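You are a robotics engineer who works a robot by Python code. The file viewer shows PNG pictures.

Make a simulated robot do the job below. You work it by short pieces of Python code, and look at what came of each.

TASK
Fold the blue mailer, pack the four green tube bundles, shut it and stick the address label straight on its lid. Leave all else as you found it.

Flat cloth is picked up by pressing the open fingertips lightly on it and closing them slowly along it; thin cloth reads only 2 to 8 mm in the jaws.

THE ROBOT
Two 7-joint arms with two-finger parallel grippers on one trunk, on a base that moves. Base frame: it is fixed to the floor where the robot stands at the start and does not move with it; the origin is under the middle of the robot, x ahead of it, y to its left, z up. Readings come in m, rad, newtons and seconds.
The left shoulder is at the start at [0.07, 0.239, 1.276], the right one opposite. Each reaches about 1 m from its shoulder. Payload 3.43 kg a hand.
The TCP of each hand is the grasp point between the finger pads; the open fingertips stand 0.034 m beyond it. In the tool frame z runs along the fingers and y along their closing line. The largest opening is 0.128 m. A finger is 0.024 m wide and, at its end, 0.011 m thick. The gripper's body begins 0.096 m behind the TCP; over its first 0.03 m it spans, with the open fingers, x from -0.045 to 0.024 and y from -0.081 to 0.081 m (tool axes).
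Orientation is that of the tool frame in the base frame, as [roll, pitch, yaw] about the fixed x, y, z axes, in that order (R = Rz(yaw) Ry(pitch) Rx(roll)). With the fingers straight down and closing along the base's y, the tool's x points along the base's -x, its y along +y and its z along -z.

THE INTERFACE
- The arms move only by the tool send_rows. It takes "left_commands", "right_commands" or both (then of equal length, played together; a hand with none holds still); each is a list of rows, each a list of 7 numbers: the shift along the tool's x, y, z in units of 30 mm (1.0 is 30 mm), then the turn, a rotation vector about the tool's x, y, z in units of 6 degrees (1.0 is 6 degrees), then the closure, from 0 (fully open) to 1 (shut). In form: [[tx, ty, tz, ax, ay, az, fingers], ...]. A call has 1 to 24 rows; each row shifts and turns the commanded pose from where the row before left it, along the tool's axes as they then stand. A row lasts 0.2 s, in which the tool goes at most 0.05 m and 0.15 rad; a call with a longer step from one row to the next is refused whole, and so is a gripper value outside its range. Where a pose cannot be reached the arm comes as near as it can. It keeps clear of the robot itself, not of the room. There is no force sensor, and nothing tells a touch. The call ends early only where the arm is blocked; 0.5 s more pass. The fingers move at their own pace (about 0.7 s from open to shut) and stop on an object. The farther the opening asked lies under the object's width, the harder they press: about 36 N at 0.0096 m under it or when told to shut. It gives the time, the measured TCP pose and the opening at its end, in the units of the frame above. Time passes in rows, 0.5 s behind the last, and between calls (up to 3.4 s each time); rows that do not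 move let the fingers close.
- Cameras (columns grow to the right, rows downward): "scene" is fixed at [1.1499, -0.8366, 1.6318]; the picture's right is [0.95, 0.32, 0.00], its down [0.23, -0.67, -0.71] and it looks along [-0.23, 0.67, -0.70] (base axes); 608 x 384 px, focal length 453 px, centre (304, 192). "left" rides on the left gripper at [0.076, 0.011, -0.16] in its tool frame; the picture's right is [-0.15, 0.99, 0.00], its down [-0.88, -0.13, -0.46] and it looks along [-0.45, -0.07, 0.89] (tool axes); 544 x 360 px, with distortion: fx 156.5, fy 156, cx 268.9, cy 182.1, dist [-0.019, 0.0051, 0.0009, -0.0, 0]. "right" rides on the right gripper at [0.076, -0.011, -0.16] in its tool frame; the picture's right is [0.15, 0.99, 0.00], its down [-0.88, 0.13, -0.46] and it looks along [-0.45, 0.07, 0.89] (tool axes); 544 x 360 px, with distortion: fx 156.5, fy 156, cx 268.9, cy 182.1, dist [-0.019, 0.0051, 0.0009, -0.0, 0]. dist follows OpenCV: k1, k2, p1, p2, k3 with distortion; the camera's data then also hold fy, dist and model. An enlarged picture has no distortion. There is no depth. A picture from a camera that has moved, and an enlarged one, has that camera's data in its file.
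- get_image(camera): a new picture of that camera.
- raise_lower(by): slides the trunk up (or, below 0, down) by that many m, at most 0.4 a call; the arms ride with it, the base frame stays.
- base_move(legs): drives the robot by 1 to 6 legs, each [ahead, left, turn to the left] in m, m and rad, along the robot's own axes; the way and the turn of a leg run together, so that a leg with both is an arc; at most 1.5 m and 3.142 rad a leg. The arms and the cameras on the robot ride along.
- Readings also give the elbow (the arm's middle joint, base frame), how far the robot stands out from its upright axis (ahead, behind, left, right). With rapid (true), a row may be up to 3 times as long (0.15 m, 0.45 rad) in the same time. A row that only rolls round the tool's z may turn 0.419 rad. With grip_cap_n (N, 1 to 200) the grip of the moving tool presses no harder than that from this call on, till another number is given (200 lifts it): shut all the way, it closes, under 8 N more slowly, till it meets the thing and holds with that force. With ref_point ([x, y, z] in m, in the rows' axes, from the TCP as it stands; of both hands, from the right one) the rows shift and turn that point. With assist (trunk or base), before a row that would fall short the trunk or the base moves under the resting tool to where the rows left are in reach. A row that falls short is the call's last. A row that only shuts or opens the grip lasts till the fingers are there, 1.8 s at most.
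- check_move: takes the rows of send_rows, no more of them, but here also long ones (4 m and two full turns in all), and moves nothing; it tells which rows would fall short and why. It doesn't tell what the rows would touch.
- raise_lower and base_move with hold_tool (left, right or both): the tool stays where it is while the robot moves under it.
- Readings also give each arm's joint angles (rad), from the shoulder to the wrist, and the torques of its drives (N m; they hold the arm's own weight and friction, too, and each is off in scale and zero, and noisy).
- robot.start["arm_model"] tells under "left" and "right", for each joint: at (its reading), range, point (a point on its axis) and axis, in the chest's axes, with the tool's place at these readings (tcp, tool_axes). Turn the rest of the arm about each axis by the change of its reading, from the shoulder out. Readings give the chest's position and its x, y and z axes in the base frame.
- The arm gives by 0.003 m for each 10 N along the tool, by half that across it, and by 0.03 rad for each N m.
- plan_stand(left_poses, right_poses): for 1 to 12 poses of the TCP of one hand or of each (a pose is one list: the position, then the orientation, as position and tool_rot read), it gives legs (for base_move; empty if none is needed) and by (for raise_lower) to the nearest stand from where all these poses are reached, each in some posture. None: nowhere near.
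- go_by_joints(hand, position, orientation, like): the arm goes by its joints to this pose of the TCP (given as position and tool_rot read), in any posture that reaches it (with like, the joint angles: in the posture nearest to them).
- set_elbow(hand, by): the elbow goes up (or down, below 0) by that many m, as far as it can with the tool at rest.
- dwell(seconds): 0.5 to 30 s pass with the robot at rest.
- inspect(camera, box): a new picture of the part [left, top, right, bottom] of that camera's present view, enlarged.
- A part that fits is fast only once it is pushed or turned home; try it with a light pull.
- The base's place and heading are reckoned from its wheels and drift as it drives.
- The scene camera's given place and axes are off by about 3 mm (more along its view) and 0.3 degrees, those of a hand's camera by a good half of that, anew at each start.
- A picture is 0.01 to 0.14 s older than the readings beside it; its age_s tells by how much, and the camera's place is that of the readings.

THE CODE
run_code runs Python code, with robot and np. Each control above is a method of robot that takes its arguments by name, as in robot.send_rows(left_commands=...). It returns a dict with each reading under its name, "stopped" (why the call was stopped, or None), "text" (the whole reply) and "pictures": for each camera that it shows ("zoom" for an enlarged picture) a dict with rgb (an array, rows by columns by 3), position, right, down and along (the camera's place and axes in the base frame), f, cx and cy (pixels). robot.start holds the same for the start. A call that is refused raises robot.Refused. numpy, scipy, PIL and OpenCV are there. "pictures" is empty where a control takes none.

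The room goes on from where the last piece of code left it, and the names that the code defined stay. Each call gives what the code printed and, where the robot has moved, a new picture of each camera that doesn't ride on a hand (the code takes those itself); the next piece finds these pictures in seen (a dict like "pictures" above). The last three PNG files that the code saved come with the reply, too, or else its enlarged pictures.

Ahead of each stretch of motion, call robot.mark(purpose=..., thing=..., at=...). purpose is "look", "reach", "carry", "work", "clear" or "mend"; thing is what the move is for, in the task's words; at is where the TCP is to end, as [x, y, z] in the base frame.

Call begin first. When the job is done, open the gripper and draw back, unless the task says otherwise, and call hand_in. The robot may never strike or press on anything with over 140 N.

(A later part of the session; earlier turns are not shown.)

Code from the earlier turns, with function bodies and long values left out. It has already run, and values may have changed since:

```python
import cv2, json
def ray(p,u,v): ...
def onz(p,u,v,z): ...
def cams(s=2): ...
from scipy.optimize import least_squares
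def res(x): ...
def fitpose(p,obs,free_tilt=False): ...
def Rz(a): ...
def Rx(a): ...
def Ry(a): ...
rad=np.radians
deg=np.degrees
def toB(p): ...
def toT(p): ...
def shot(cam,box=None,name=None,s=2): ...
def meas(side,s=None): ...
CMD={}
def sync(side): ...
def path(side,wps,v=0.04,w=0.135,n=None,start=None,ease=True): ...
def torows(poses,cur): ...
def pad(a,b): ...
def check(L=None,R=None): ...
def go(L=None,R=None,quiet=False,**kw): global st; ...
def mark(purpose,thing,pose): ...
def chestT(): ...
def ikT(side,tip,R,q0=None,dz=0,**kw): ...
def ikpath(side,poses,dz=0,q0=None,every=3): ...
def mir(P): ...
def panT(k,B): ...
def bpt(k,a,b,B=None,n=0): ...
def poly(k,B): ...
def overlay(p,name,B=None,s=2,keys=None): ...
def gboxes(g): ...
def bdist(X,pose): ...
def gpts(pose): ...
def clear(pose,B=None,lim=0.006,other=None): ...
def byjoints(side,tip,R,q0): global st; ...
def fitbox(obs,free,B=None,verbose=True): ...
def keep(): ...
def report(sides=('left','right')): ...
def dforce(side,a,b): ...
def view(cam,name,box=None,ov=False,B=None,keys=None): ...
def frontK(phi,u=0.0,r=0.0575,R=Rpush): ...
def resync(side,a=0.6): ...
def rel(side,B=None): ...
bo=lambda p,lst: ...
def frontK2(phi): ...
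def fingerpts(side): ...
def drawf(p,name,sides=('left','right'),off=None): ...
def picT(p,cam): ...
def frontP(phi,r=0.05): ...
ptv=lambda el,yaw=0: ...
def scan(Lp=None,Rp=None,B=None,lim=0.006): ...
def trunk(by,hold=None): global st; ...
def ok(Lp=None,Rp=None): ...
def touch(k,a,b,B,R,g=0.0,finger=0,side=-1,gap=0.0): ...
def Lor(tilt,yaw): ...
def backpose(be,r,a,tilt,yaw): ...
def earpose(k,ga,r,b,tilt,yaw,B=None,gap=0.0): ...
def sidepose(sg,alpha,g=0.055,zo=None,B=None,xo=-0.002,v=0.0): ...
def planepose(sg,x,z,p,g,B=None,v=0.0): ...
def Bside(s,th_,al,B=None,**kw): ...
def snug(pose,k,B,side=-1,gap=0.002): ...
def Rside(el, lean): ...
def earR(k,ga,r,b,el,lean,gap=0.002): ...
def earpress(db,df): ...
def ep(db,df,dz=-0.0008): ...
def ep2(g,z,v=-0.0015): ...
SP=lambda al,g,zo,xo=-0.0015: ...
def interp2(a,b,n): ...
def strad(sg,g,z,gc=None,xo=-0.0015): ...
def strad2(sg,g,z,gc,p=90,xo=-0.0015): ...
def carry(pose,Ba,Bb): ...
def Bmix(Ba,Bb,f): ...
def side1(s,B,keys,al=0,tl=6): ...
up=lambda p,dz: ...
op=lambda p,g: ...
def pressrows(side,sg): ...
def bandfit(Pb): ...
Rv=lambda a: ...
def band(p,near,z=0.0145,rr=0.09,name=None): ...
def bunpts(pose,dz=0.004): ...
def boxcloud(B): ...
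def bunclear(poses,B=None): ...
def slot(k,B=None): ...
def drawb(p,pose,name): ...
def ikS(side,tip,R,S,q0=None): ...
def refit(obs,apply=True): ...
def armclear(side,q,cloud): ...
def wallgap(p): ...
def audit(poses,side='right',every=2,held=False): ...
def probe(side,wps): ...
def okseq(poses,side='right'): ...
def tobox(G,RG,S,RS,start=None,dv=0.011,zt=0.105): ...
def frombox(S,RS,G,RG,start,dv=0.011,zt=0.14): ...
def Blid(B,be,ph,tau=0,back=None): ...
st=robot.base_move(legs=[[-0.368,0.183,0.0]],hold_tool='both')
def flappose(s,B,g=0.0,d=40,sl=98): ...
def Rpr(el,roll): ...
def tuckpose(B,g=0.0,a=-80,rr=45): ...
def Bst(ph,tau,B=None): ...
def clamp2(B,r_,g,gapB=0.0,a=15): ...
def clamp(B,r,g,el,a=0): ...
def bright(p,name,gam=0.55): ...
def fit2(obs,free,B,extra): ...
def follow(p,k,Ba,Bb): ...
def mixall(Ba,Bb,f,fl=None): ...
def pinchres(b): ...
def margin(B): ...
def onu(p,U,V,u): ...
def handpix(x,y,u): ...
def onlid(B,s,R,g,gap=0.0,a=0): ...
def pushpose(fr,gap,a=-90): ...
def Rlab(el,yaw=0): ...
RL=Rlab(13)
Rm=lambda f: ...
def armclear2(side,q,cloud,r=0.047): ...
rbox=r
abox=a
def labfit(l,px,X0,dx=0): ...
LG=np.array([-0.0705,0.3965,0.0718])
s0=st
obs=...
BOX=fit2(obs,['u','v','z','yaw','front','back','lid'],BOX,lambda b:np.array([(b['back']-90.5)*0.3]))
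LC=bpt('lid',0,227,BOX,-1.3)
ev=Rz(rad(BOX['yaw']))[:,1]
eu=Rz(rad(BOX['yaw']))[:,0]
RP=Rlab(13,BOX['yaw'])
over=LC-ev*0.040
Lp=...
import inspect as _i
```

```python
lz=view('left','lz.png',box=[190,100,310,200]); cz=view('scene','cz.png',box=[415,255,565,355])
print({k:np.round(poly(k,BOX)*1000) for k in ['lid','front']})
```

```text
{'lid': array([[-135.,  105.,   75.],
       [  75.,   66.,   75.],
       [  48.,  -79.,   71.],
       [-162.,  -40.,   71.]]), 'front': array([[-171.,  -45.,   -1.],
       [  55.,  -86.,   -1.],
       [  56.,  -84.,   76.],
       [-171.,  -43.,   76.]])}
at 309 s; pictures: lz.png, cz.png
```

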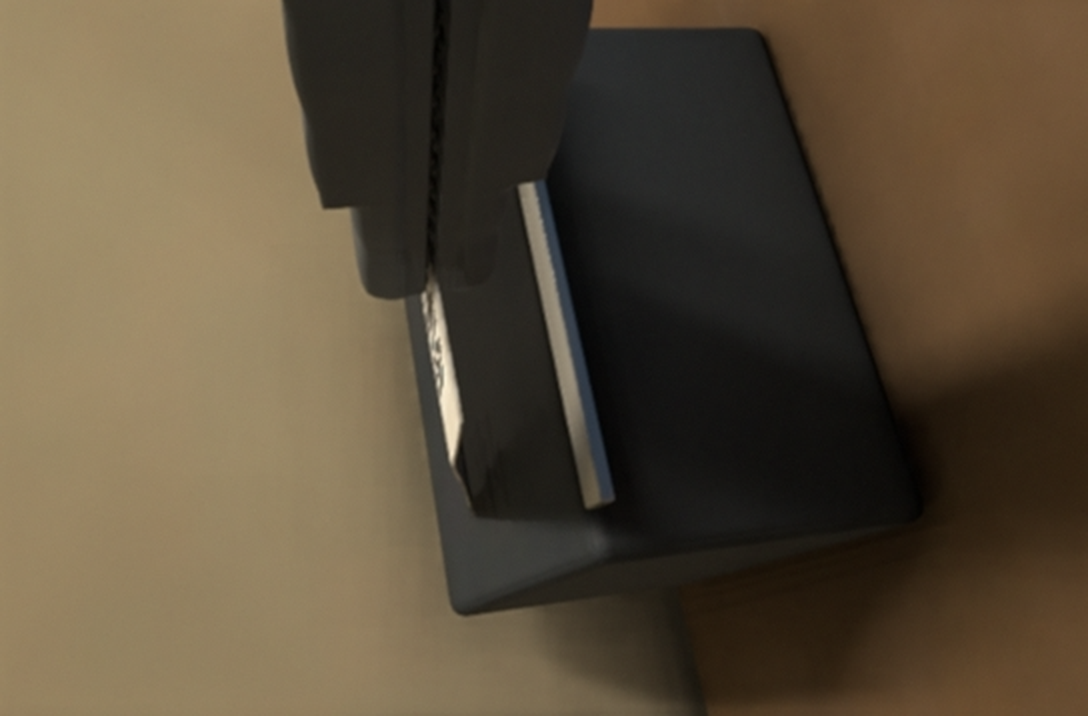

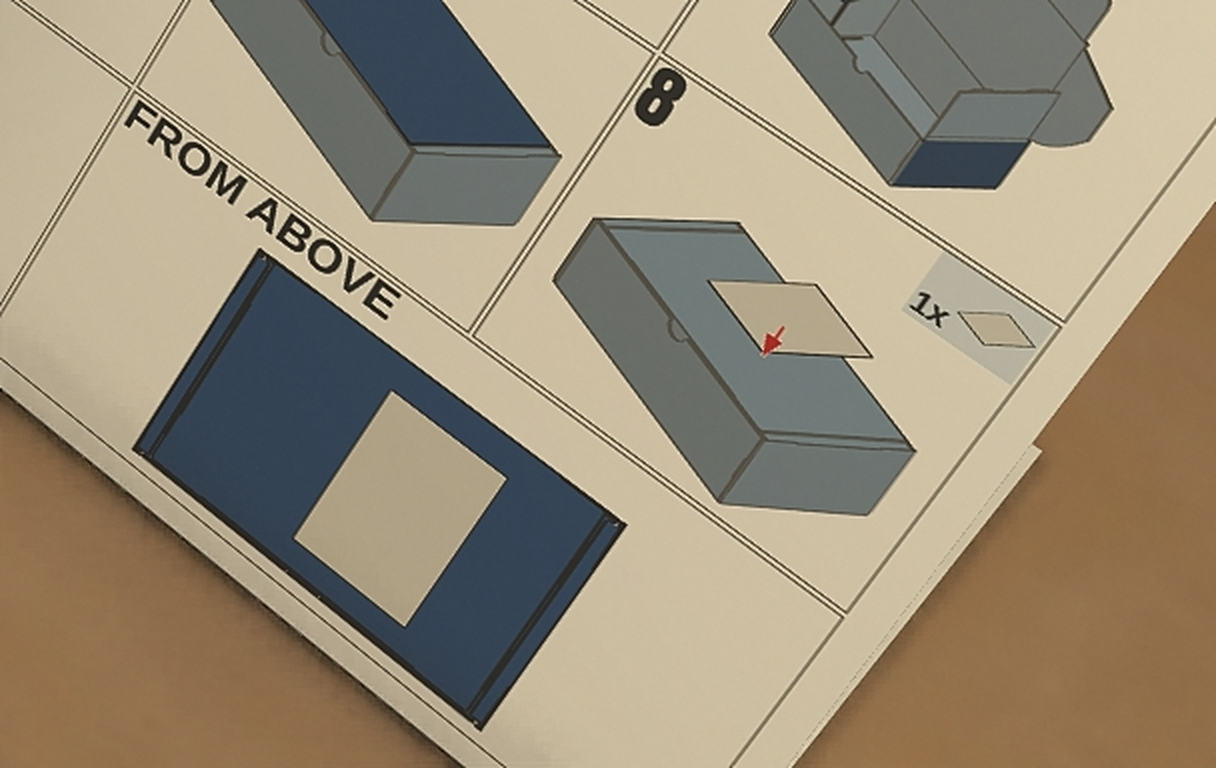

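```python
cz2=view('scene','cz2.png',box=[425,282,501,352]); print(cz2['rgb'].shape)
```

```text
(384, 608, 3)
at 309 s; pictures: cz2.png
```

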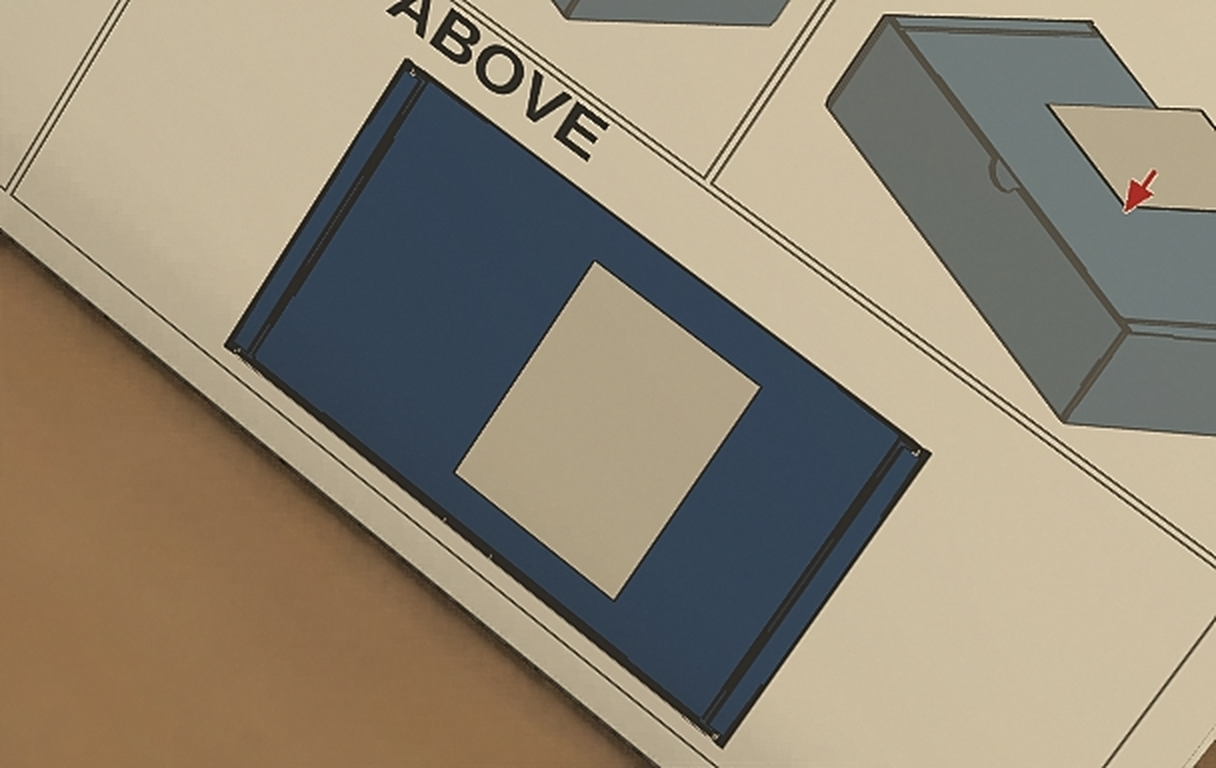

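```python
Wb,Db=0.236,0.152
H=cv2.getPerspectiveTransform(np.float32([[407,59],[931,453],[723,747],[225,346]]),np.float32([[-Wb/2,Db/2],[Wb/2,Db/2],[Wb/2,-Db/2],[-Wb/2,-Db/2]]))
q=cv2.perspectiveTransform(np.float32([[[595,261],[761,387],[614,601],[454,472]]]),H)[0]; print(np.round(q*1000,1), q.mean(0)*1000)
for k in ['owR','owL','front','back','lid']:
    P=poly(k,BOX)-BOX['c']; print(k,np.round(np.c_[P@eu,P@ev,P[:,2]]*1000,1).tolist())
```

```text
[[-17.7  55.3]
 [ 56.9  55.3]
 [ 56.9 -56. ]
 [-18.  -55.6]] [19.5583 -0.2521]
owR [[118.0, -77.5, 0.0], [118.0, -77.5, 78.5], [118.0, 77.0, 78.5], [118.0, 77.0, 0.0]]
owL [[-118.0, -77.5, 0.0], [-118.0, -77.5, 78.5], [-118.0, 77.0, 78.5], [-118.0, 77.0, 0.0]]
front [[-115.0, -76.5, 0.0], [115.0, -76.5, 0.0], [115.0, -74.1, 77.5], [-115.0, -74.1, 77.5]]
back [[-115.0, 76.5, 0.0], [115.0, 76.5, 0.0], [115.0, 77.6, 76.5], [-115.0, 77.6, 76.5]]
lid [[-107.0, 77.6, 76.5], [107.0, 77.6, 76.5], [107.0, -70.4, 72.2], [-107.0, -70.4, 72.2]]
at 309 s; pictures: none, as the robot has not moved
```

```python
LG=CMD['left'][0].copy(); RP=Rlab(13,BOX['yaw'])
LT=np.array([*(BOX['c']+0.0185*eu+0.002*ev)[:2],0.0746])   # label centre target
tipF=LT-0.039*ev; tipF[2]=0.090
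over=tipF.copy(); over[2]=0.145
Lp=path('left',[(LG+[0,-0.02,0.045],RL,0),((-0.068,0.26,0.152),RL,0),((-0.058,0.08,0.152),Rlab(13,-6),0),(over,RP,0)],v=0.035)
print(len(Lp),scan(Lp,None),ok(Lp))
back=tipF-0.035*RP[:,2]
seq=Lp[::2]+[Lp[-1],[tipF,RP,0],[back,RP,0.01],[back+[-0.03,-0.01,0.03],RP,0.01],[back+[-0.12,0.0,0.08],RP,0.05]]
print(robot.check_move(left_commands=torows(seq,CMD['left']))['text'])
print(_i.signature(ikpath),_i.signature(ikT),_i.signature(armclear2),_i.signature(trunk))
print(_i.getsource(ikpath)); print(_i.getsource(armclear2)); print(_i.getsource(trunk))
```

```text
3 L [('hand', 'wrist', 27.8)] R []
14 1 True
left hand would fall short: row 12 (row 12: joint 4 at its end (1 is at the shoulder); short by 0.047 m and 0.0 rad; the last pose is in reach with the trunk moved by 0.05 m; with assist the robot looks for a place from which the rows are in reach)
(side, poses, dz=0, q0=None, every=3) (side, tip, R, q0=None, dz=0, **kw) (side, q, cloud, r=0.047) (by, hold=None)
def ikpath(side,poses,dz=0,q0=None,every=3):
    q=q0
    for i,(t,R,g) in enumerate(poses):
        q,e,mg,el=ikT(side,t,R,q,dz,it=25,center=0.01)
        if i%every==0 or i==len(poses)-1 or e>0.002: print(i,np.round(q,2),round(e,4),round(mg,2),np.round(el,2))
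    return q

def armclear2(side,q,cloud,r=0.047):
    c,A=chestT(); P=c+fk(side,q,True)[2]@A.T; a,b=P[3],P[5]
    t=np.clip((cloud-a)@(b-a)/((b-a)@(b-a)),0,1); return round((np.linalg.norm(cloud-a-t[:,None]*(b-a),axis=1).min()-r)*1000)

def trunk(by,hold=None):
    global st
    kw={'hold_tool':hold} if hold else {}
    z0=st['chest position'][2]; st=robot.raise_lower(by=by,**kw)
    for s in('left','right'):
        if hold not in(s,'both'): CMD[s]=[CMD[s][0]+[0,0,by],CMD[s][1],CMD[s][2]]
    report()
at 309 s; pictures: scene
```

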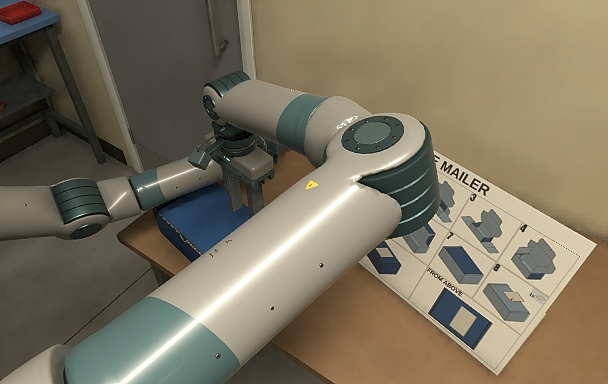

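```python
RR=Rv(-90+BOX['yaw'])
for dz in (0.05,0.07):
    print('dz',dz)
    Ls=path('left',[((-0.068,0.26,0.155),RL,0),((-0.058,0.08,0.155),Rlab(13,-6),0),(over,RP,0),(tipF,RP,0),(back,RP,0.01),(back+[-0.03,-0.01,0.03],RP,0.01),(back+[-0.14,0.02,0.07],Rlab(20,0),0.05)],v=0.035,start=[LG+[0,0,dz],RL,0])
    ikpath('left',Ls,dz=dz,every=3)
    Rs=path('right',[(LT+0.038*ev+[0,0,0.03],RR,0.028),(LT+0.038*ev,RR,0.028),(LT-0.045*ev,RR,0.028)],start=[CMD['right'][0]+[0,0,dz],CMD['right'][1],0.05])
    ikpath('right',Rs,dz=dz,every=3)
```

```text
dz 0.05
0 [ 0.83  0.01 -0.63  0.9  -0.57 -0.53 -0.51] 0.0 0.41 [-0.21 -0.2   0.23]
3 [ 0.62  0.14 -0.7   1.4  -0.49 -0.8  -0.59] 0.0 0.54 [-0.26 -0.26  0.16]
6 [ 0.45  0.25 -0.75  1.76 -0.48 -0.94 -0.64] 0.0 0.65 [-0.3  -0.33  0.13]
9 [ 0.29  0.32 -0.79  2.04 -0.52 -1.03 -0.66] 0.0 0.47 [-0.34 -0.39  0.11]
12 [ 0.12  0.36 -0.87  2.23 -0.64 -1.05 -0.68] 0.0 0.28 [-0.35 -0.46  0.09]
15 [-0.01  0.39 -0.88  2.2  -0.78 -0.95 -0.57] 0.0 0.31 [-0.36 -0.52  0.09]
18 [ 0.02  0.5  -0.77  2.42 -0.56 -1.18 -0.68] 0.0 0.1 [-0.41 -0.5   0.11]
20 [ 0.07  0.55 -0.67  2.44 -0.42 -1.27 -0.69] 0.0 0.07 [-0.43 -0.48  0.13]
0 [ 1.74  0.31 -1.87  1.64  1.72 -1.32  1.46] 0.0 0.69 [ 0.36 -0.11  0.56]
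3 [ 1.54  0.13 -1.82  1.34  1.59 -1.32  1.41] 0.0 0.53 [ 0.28 -0.1   0.48]
6 [ 1.43  0.15 -1.79  1.48  1.45 -1.32  1.56] 0.0 0.55 [ 0.28 -0.1   0.43]
7 [ 1.42  0.15 -1.78  1.57  1.41 -1.34  1.65] 0.0 0.55 [ 0.29 -0.1   0.43]
dz 0.07
0 [ 0.83  0.   -0.62  0.89 -0.59 -0.52 -0.49] 0.0 0.4 [-0.21 -0.2   0.25]
3 [ 0.61  0.13 -0.69  1.36 -0.53 -0.76 -0.56] 0.0 0.53 [-0.26 -0.27  0.18]
6 [ 0.43  0.24 -0.75  1.72 -0.52 -0.9  -0.6 ] 0.0 0.64 [-0.3  -0.33  0.15]
9 [ 0.27  0.32 -0.79  2.   -0.56 -0.98 -0.63] 0.0 0.51 [-0.33 -0.4   0.12]
12 [ 0.09  0.36 -0.87  2.18 -0.68 -1.   -0.64] 0.0 0.33 [-0.35 -0.47  0.11]
15 [-0.03  0.39 -0.87  2.15 -0.82 -0.9  -0.53] 0.0 0.37 [-0.36 -0.52  0.11]
18 [-0.    0.51 -0.77  2.37 -0.6  -1.13 -0.63] 0.0 0.14 [-0.41 -0.51  0.13]
20 [ 0.04  0.56 -0.68  2.4  -0.46 -1.22 -0.65] 0.0 0.12 [-0.43 -0.49  0.15]
0 [ 1.74  0.32 -1.87  1.65  1.72 -1.31  1.47] 0.0 0.69 [ 0.36 -0.11  0.58]
3 [ 1.54  0.15 -1.82  1.37  1.59 -1.32  1.41] 0.0 0.55 [ 0.29 -0.1   0.5 ]
6 [ 1.4   0.12 -1.78  1.31  1.46 -1.31  1.42] 0.0 0.52 [ 0.27 -0.1   0.44]
8 [ 1.37  0.15 -1.77  1.55  1.37 -1.34  1.64] 0.0 0.55 [ 0.29 -0.11  0.43]
at 309 s; pictures: none, as the robot has not moved
```

```python
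mark('carry','address label',[LG+[0,0,0.06],RL,0])
trunk(0.06)
l=view('left','l.png'); lz=view('left','lz.png',box=[200,90,320,190])
```

```text
left tip [-70.9 390.2 161.1] dev [-0.4 -1.3 -0.7] rot [-0.02  0.17 -0.11] w 0.0 q [ 0.86 -0.02 -0.59  0.82 -0.6  -0.48 -0.5 ] el [-0.2  -0.19  0.25]
right tip [ 70.6   0.5 228.6] dev [ 0.6  0.5 -1.4] rot [0.41 0.02 0.09] w 0.0495 q [ 1.8   0.36 -1.91  1.72  1.74 -1.29  1.49] el [ 0.38 -0.12  0.59]
t 310.0 chest z 1.3105 None {}
at 310 s; pictures: scene, l.png, lz.png
```

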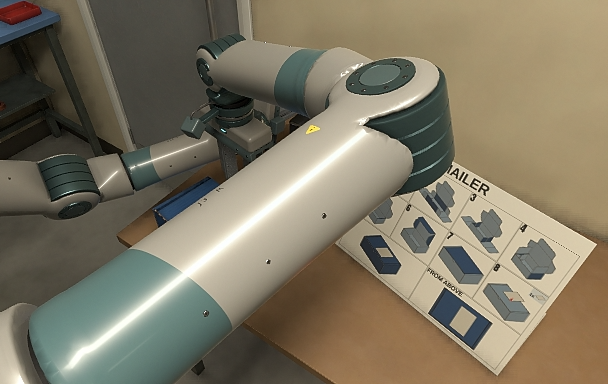

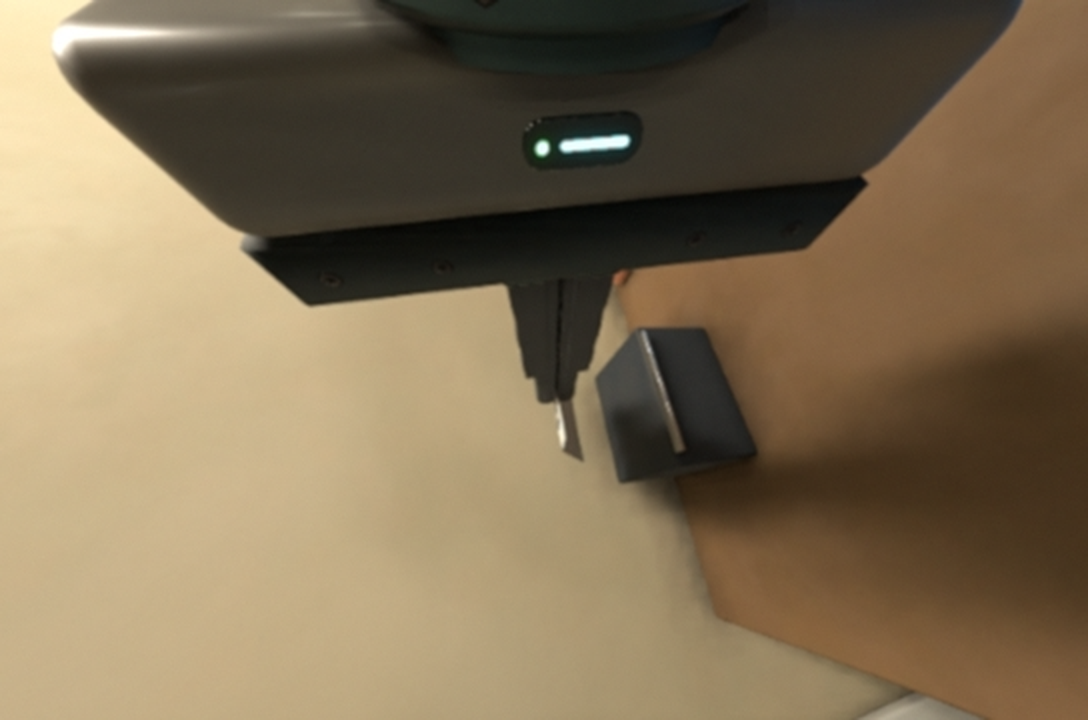

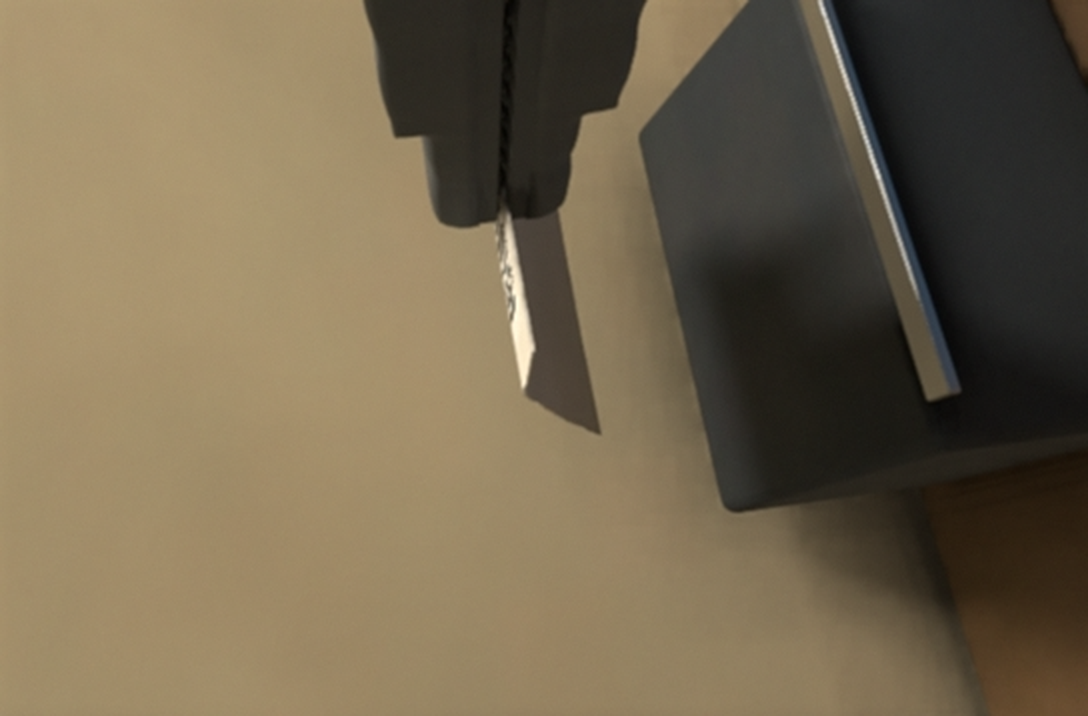

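```python
t,Rm=meas('left')
for n,(U,V) in dict(fl=(535,349),h1=(524,388),h2=(540,402),bl=(601,434)).items():
    o,d=ray(lz,U/2,V/2); X=o+d*(t[0]-0.038-o[0])/d[0]; print(n,np.round((X-t)*1000,1))
```

```text
fl [-38.   -8.5   3.4]
h1 [-38.   23.4  -3.3]
h2 [-38.   40.1 -11.2]
bl [-38.   95.3 -42.9]
at 310 s; pictures: none, as the robot has not moved
```

```python
over=tipF.copy(); over[2]=0.136
Lp=path('left',[((-0.068,0.26,0.16),RL,0),((-0.058,0.09,0.155),Rlab(13,-6),0),(over,RP,0)],v=0.035)
n=len(Lp); Rpre=LT+0.038*ev; Rpre[2]=0.165
k0=next(i for i,p in enumerate(Lp) if p[0][1]<0.12)
Rp=[list(CMD['right'])]*k0+path('right',[(Rpre+[0.03,-0.01,0.03],RR,0.05),(Rpre,RR,0.05)],v=0.03)
print(n,k0,len(Rp),scan(Lp,Rp),ok(Lp,Rp))
```

```text
14 8 14 0 True
at 310 s; pictures: scene
```

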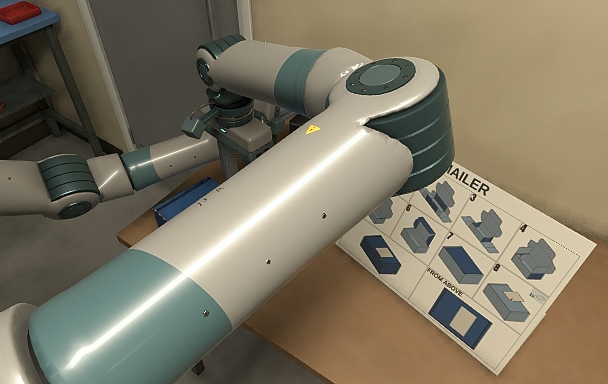

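```python
mark('carry','address label',Lp[-1])
go(L=Lp,R=Rp)
r=view('right','r.png',ov=True,keys=['lid','front','back','topR','topL']); rz=view('right','rz.png',box=[185,50,385,200]); l=view('left','l.png',ov=True,keys=['lid','front','back','topR','topL'])
```

```text
left tip [-33.9 -31.2 136.2] dev [-1.2 -1.   0.2] rot [ 0.18  0.14 -0.11] w 0.0 q [ 0.04  0.32 -0.79  2.2  -0.66 -0.95 -0.72] el [-0.33 -0.5   0.09]
right tip [-19.9  45.9 165.7] dev [-1.1  0.4  0.7] rot [ 0.33 -0.09  0.43] w 0.0495 q [ 1.66  0.11 -1.92  1.37  1.72 -1.26  1.41] el [ 0.27 -0.1   0.53]
t 314.1 chest z 1.308 None {"left joints allow a turn about the tool's z of": [3.84, -1.745], "right joints allow a turn about the tool's z of": [1.571, -4.363]}
at 314 s; pictures: scene, r.png, rz.png, l.png
```

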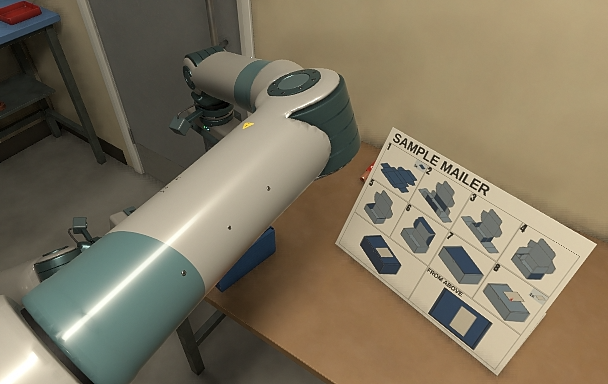

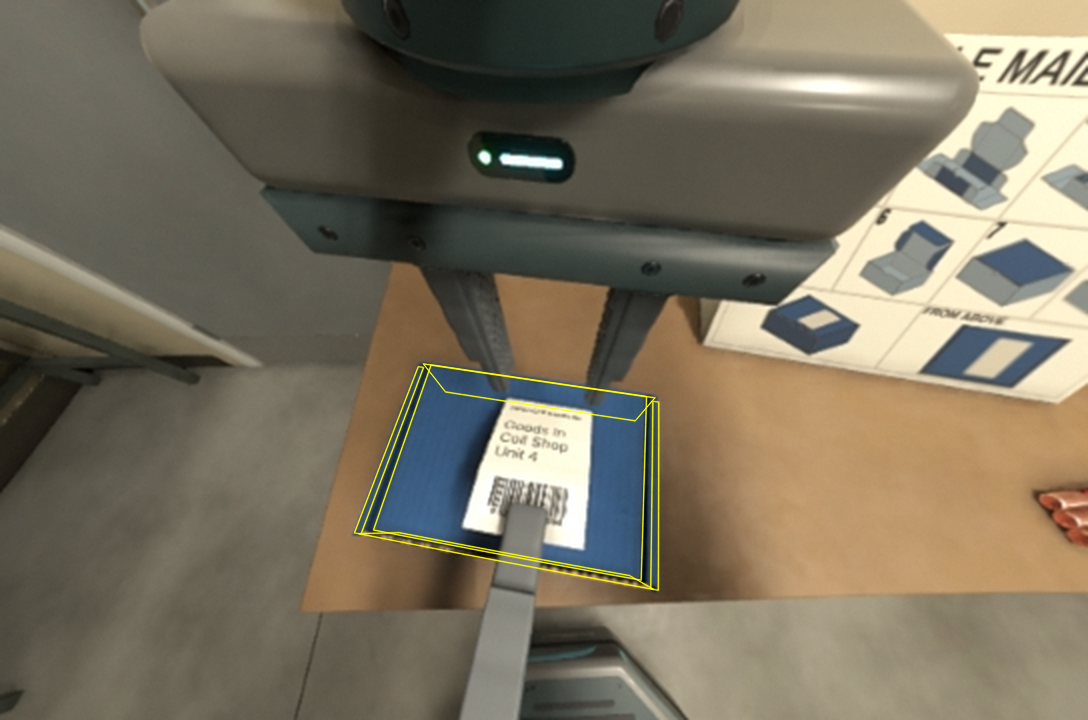

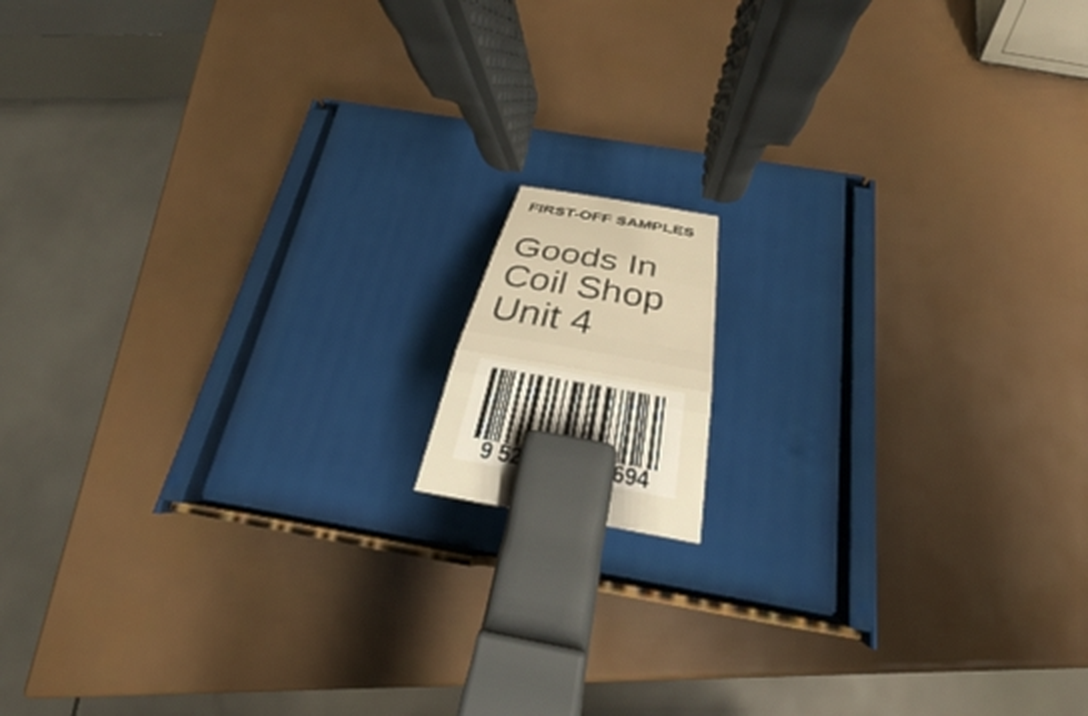

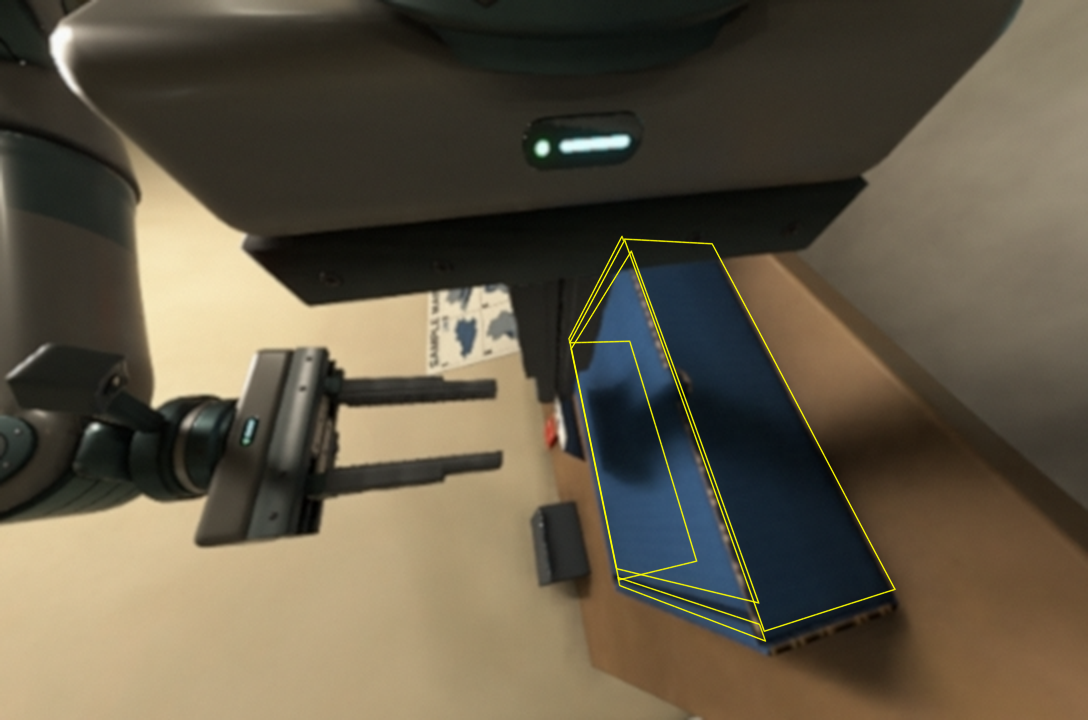

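```python
bc={k:onz(rz,U/2,V/2,0.0775) for k,(U,V) in dict(fl=(154,511),fr=(877,649),bl=(314,100),br=(875,182)).items()}
for k,x in bc.items(): print(k,np.round(x*1000,1))
ang=lambda a,b:deg(np.arctan2((b-a)[1],(b-a)[0]))
print('box front',ang(bc['fl'],bc['fr']),'back',ang(bc['bl'],bc['br']),'left',ang(bc['fl'],bc['bl'])-90,'right',ang(bc['fr'],bc['br'])-90,'c',np.mean(list(bc.values()),0)*1000,
      [round(np.linalg.norm(bc[a]-bc[b])*1000,1) for a,b in(('fl','fr'),('bl','br'),('fl','bl'),('fr','br'))])
def edge(p,a,b,w=0.076):
    f=lambda z:np.linalg.norm(onz(p,a[0]/2,a[1]/2,z)-onz(p,b[0]/2,b[1]/2,z))-w
    z=least_squares(lambda x:[f(x[0])],[0.1]).x[0]; A,B_=onz(p,a[0]/2,a[1]/2,z),onz(p,b[0]/2,b[1]/2,z); return (A+B_)/2,ang(A,B_)
c0=np.mean(list(bc.values()),0)
for n,a,b in(('front',(414,490),(701,543)),('back',(520,185),(718,216))):
    for w in (0.076,0.075):
        m,an=edge(rz,a,b,w); print(n,w,np.round(m*1000,1),round(an,2),'box uv',np.round([(m-c0)@eu*1000,(m-c0)@ev*1000],1))
t,Rm=meas('left'); m,an=edge(rz,(528,431),(614,446),0.023); print('finger',np.round(m*1000,1),an,np.round(t*1000,1))
lz=view('left','lz.png',box=[200,90,320,190])
```

```text
fl [-174.4  -43.5   77.5]
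fr [ 58.  -86.4  77.5]
bl [-146.8  107.2   77.5]
br [85.5 64.6 77.5]
box front -10.459416681756224 back -10.385328788846447 left -10.377999280117379 right -10.32040056136637 c [-44.4119  10.4721  77.5   ] [np.float64(236.3), np.float64(236.1), np.float64(153.2), np.float64(153.5)]
front 0.076 [-37.1 -45.3 137.2] -10.49 box uv [ 17.3 -53.5]
front 0.075 [-36.9 -45.1 140.1] -10.49 box uv [ 17.5 -53.3]
back 0.076 [-18.5  54.9  91.3] -10.68 box uv [17.4 48.4]
back 0.075 [-18.5  53.8  94.8] -10.68 box uv [17.6 47.3]
finger [-32.8 -27.4 144. ] -10.366750286600846 [-33.9 -31.2 136.2]
at 314 s; pictures: lz.png
```

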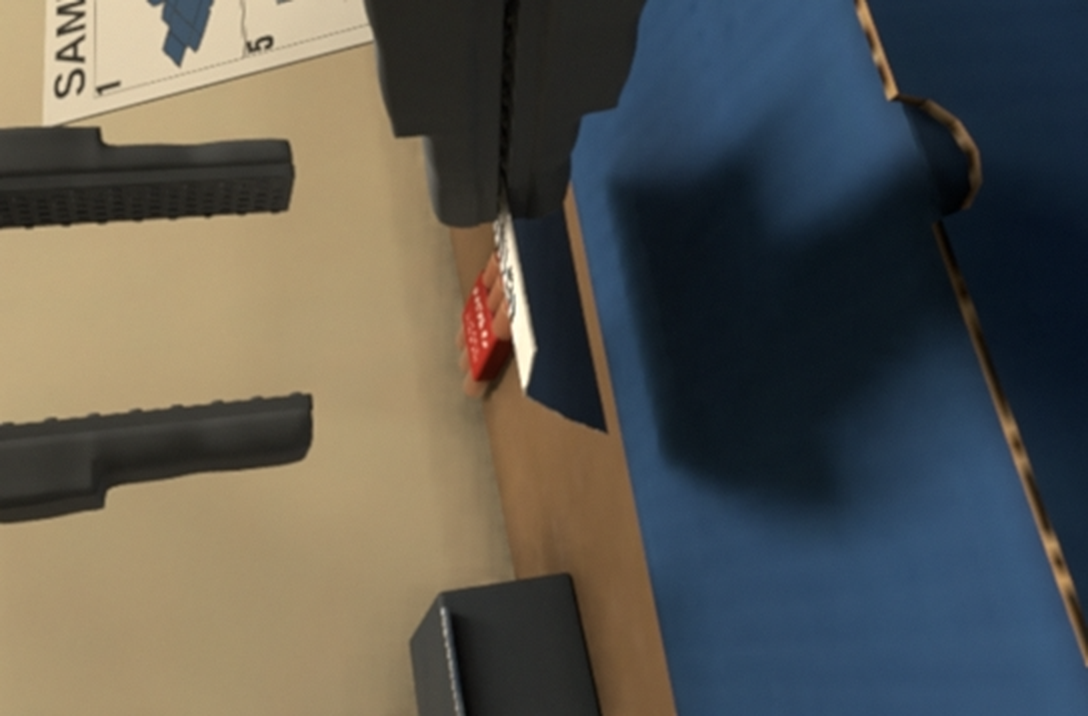

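```python
o_=CMD['left'][0].copy(); P_=lambda dv,z:np.array([*(o_+dv*ev+0.001*eu)[:2],z])
Lp=path('left',[(P_(0.009,0.121),RP,0,0.008),(P_(0.0032,0.108),RP,0,0.006),(P_(-0.0007,0.0900),RP,0,0.006)],v=0.008)
LT=np.array([*(c0+0.0185*eu+0.001*ev)[:2],0.0746])
Rp=path('right',[(np.array([*(LT+0.043*ev)[:2],0.108]),RR,0.028)],n=len(Lp))
print(len(Lp),scan(Lp,Rp,lim=0.002),ok(Lp,Rp))
mark('carry','address label',Lp[-1])
go(L=Lp,R=Rp)
rz=view('right','rz.png',box=[165,45,405,225]); lz=view('left','lz.png',box=[180,70,340,210])
```

```text
9 0 True
left tip [-32.4 -33.1  89.9] dev [-0.5 -2.  -0.1] rot [ 0.18  0.14 -0.11] w 0.0 q [-0.02  0.31 -0.78  2.09 -0.75 -0.83 -0.63] el [-0.32 -0.52  0.09]
right tip [-18.1  51.2 107.2] dev [ 0.2  0.8 -0.8] rot [ 0.05 -0.04  0.08] w 0.0278 q [ 1.58  0.09 -1.96  1.31  1.69 -1.2   1.38] el [ 0.27 -0.1   0.5 ]
t 316.7 chest z 1.3076 None {"left joints allow a turn about the tool's z of": [3.84, -1.92], "right joints allow a turn about the tool's z of": [1.571, -4.363]}
at 317 s; pictures: scene, rz.png, lz.png
```

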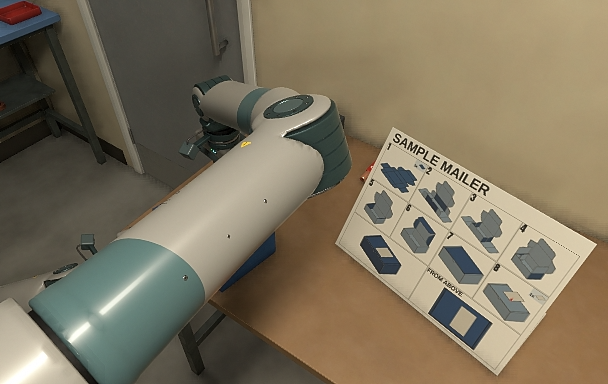

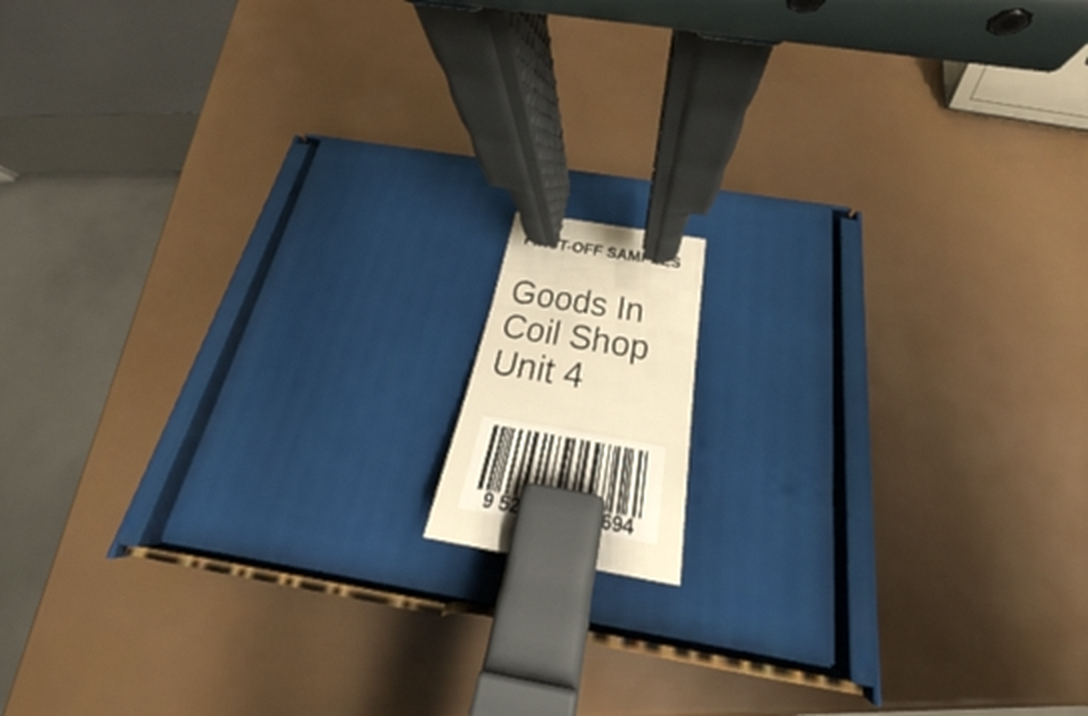

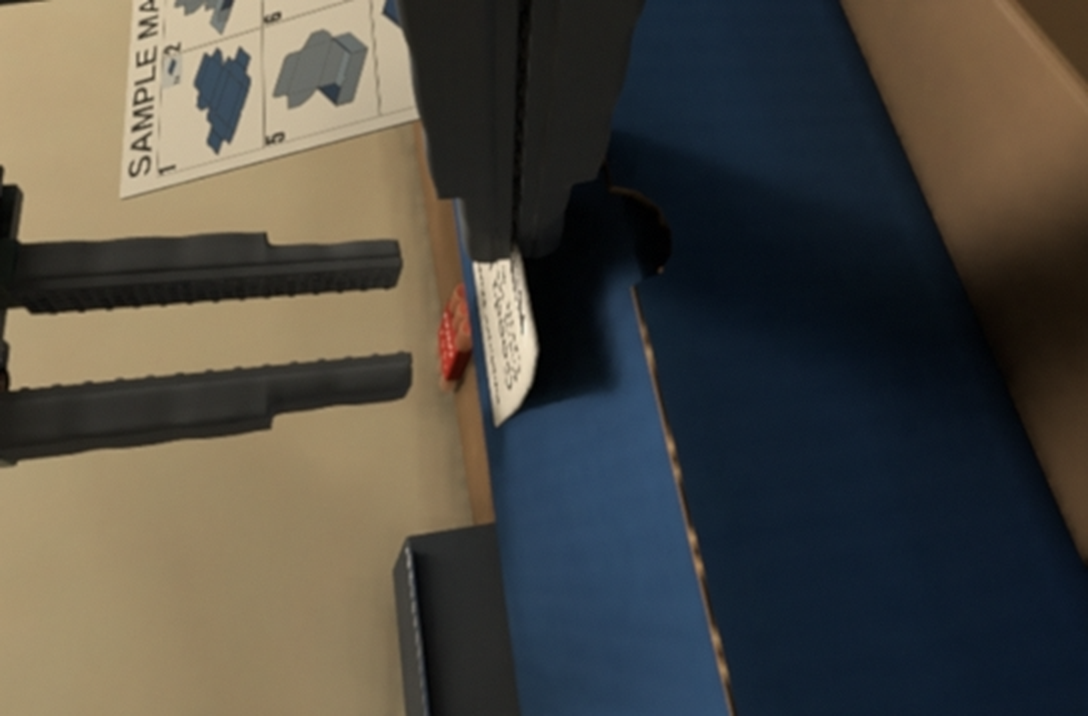

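```python
bc={k:onz(rz,U/2,V/2,0.0775) for k,(U,V) in dict(fl=(108,555),fr=(880,705),bl=(295,135),br=(861,213)).items()}
c1=np.mean(list(bc.values()),0); print('box',np.round(c1*1000,1),ang(bc['fl'],bc['fr']),ang(bc['bl'],bc['br']))
for n,a,b in(('front',(423,537),(681,586)),('back',(516,212),(706,238))):
    m,an=edge(rz,a,b); print(n,np.round(m*1000,1),round(an,2),'box uv',np.round([(m-c1)@eu*1000,(m-c1)@ev*1000],1))
LZ=lambda dv,z:np.array([*(LT+dv*ev)[:2],z])
if abs(an-BOX['yaw'])<2:
    s0=dict(st)
    Rp=path('right',[(LZ(0.043,0.080),RR,0.028,0.014),(LZ(0.043,0.0712),RR,0.028,0.004)]); Rp+=[Rp[-1]]
    mark('work','address label',Rp[-1]); go(R=Rp); print(dforce('right',s0,st)[0])
    rz=view('right','rz.png',box=[150,45,420,245]); lz=view('left','lz.png',box=[180,70,340,210])
```

```text
box [-44.9   9.9  77.5] -10.577017142270604 -10.487208012460156
front [-35.7 -48.1  92.6] -10.81 box uv [ 19.5 -55.4]
back [-14.9  62.2  76.3] -10.11 box uv [20.1 56.8]
left tip [-32.3 -33.1  90.1] dev [-0.5 -2.1  0.1] rot [ 0.3   0.12 -0.11] w 0.0 q [-0.02  0.31 -0.78  2.08 -0.75 -0.83 -0.63] el [-0.32 -0.52  0.09]
right tip [-18.2  51.3  78.8] dev [0.  0.9 7.6] rot [ 0.39 -0.1   0.31] w 0.0278 q [ 1.53  0.08 -1.97  1.27  1.65 -1.17  1.38] el [ 0.26 -0.1   0.48]
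t 318.2 chest z 1.3079 None {"right joints allow a turn about the tool's z of": [1.571, -4.363]}
[  0.5108  -1.2451 -10.4702]
at 318 s; pictures: scene, rz.png, lz.png
```

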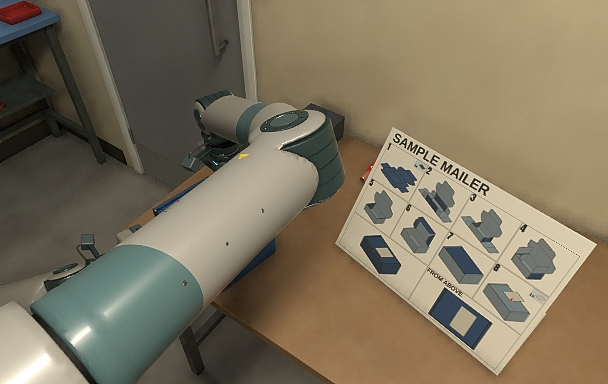

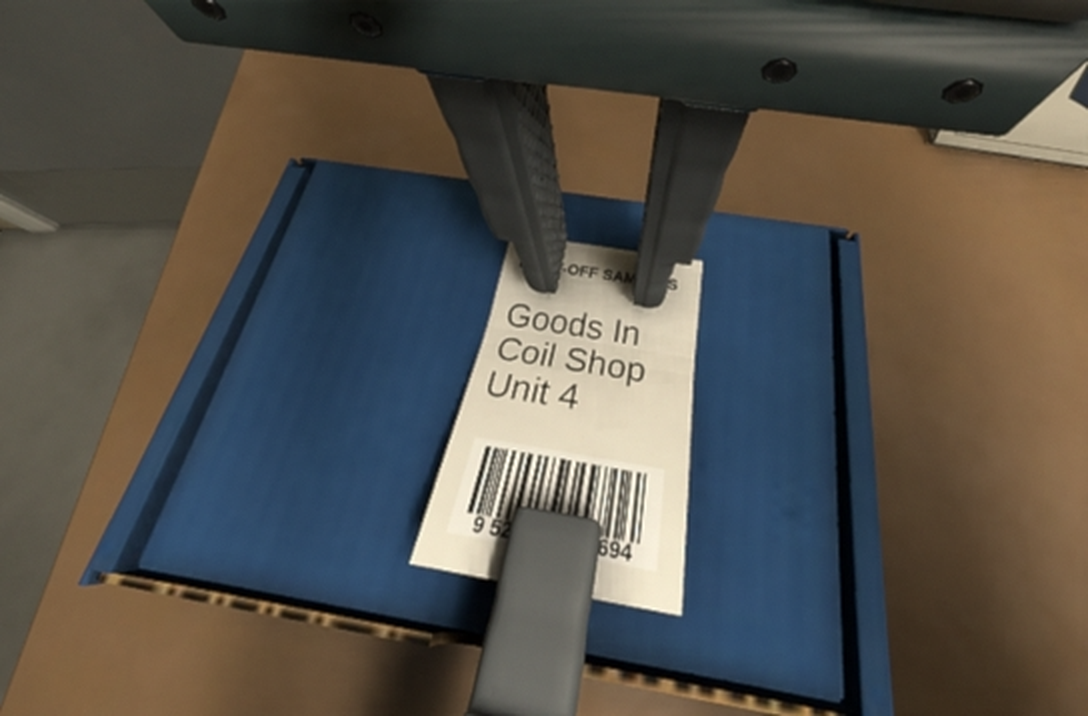

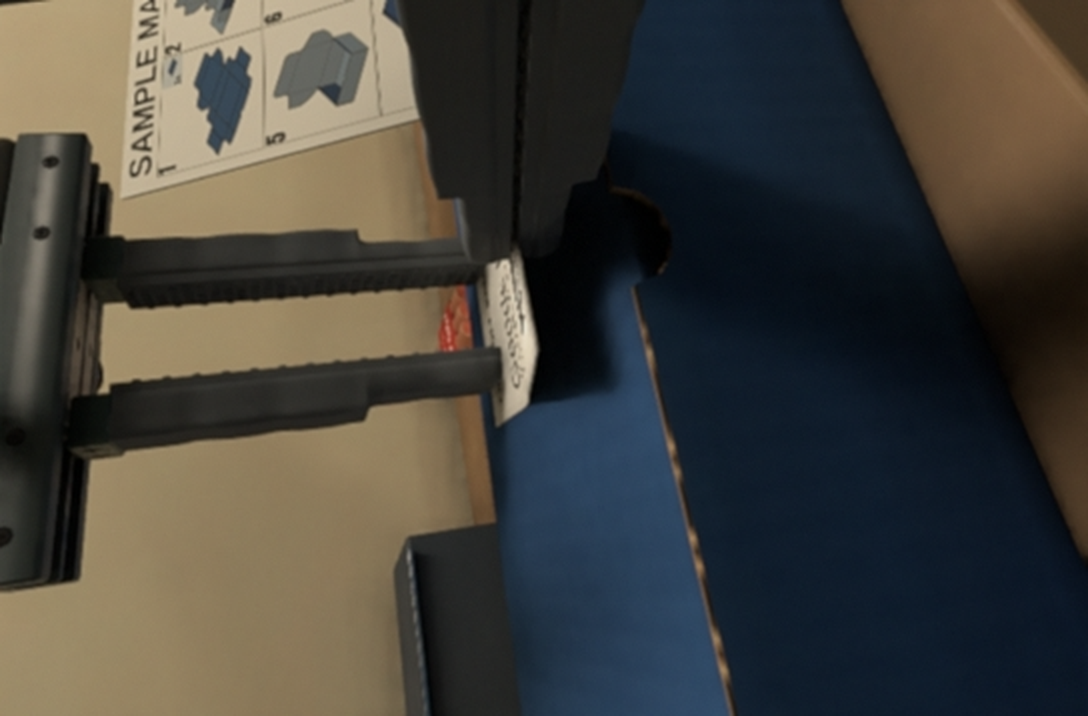

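```python
o_=CMD['left'][0].copy(); up=-RP[:,1] if RP[2,1]<0 else RP[:,1]
Lp=[[o_+0.0025*up,RP,0.0],[o_+0.0045*up,RP,0.006],[o_+0.0058*up,RP,0.012],[o_+0.0058*up,RP,0.012]]
Lp+=path('left',[(o_+0.0058*up-0.034*RP[:,2],RP,0.012)],v=0.009,start=Lp[-1])
print(scan(Lp,None,lim=0.002),ok(Lp))
mark('clear','address label',Lp[-1]); go(L=Lp)
rz=view('right','rz.png',box=[150,45,420,245]); lz=view('left','lz.png',box=[180,70,340,210])
```

```text
0 True
left tip [-37.9 -63.3 103.9] dev [-0.3 -1.   0.6] rot [ 0.21 -0.04 -0.22] w 0.0118 q [-0.08  0.33 -0.78  2.18 -0.76 -0.86 -0.65] el [-0.34 -0.54  0.09]
right tip [-18.3  51.2  78.8] dev [-0.   0.8  7.6] rot [ 0.39 -0.1   0.37] w 0.0279 q [ 1.53  0.08 -1.97  1.27  1.65 -1.17  1.38] el [ 0.26 -0.1   0.48]
t 320.6 chest z 1.3077 None {"left joints allow a turn about the tool's z of": [3.665, -1.92]}
at 321 s; pictures: scene, rz.png, lz.png
```

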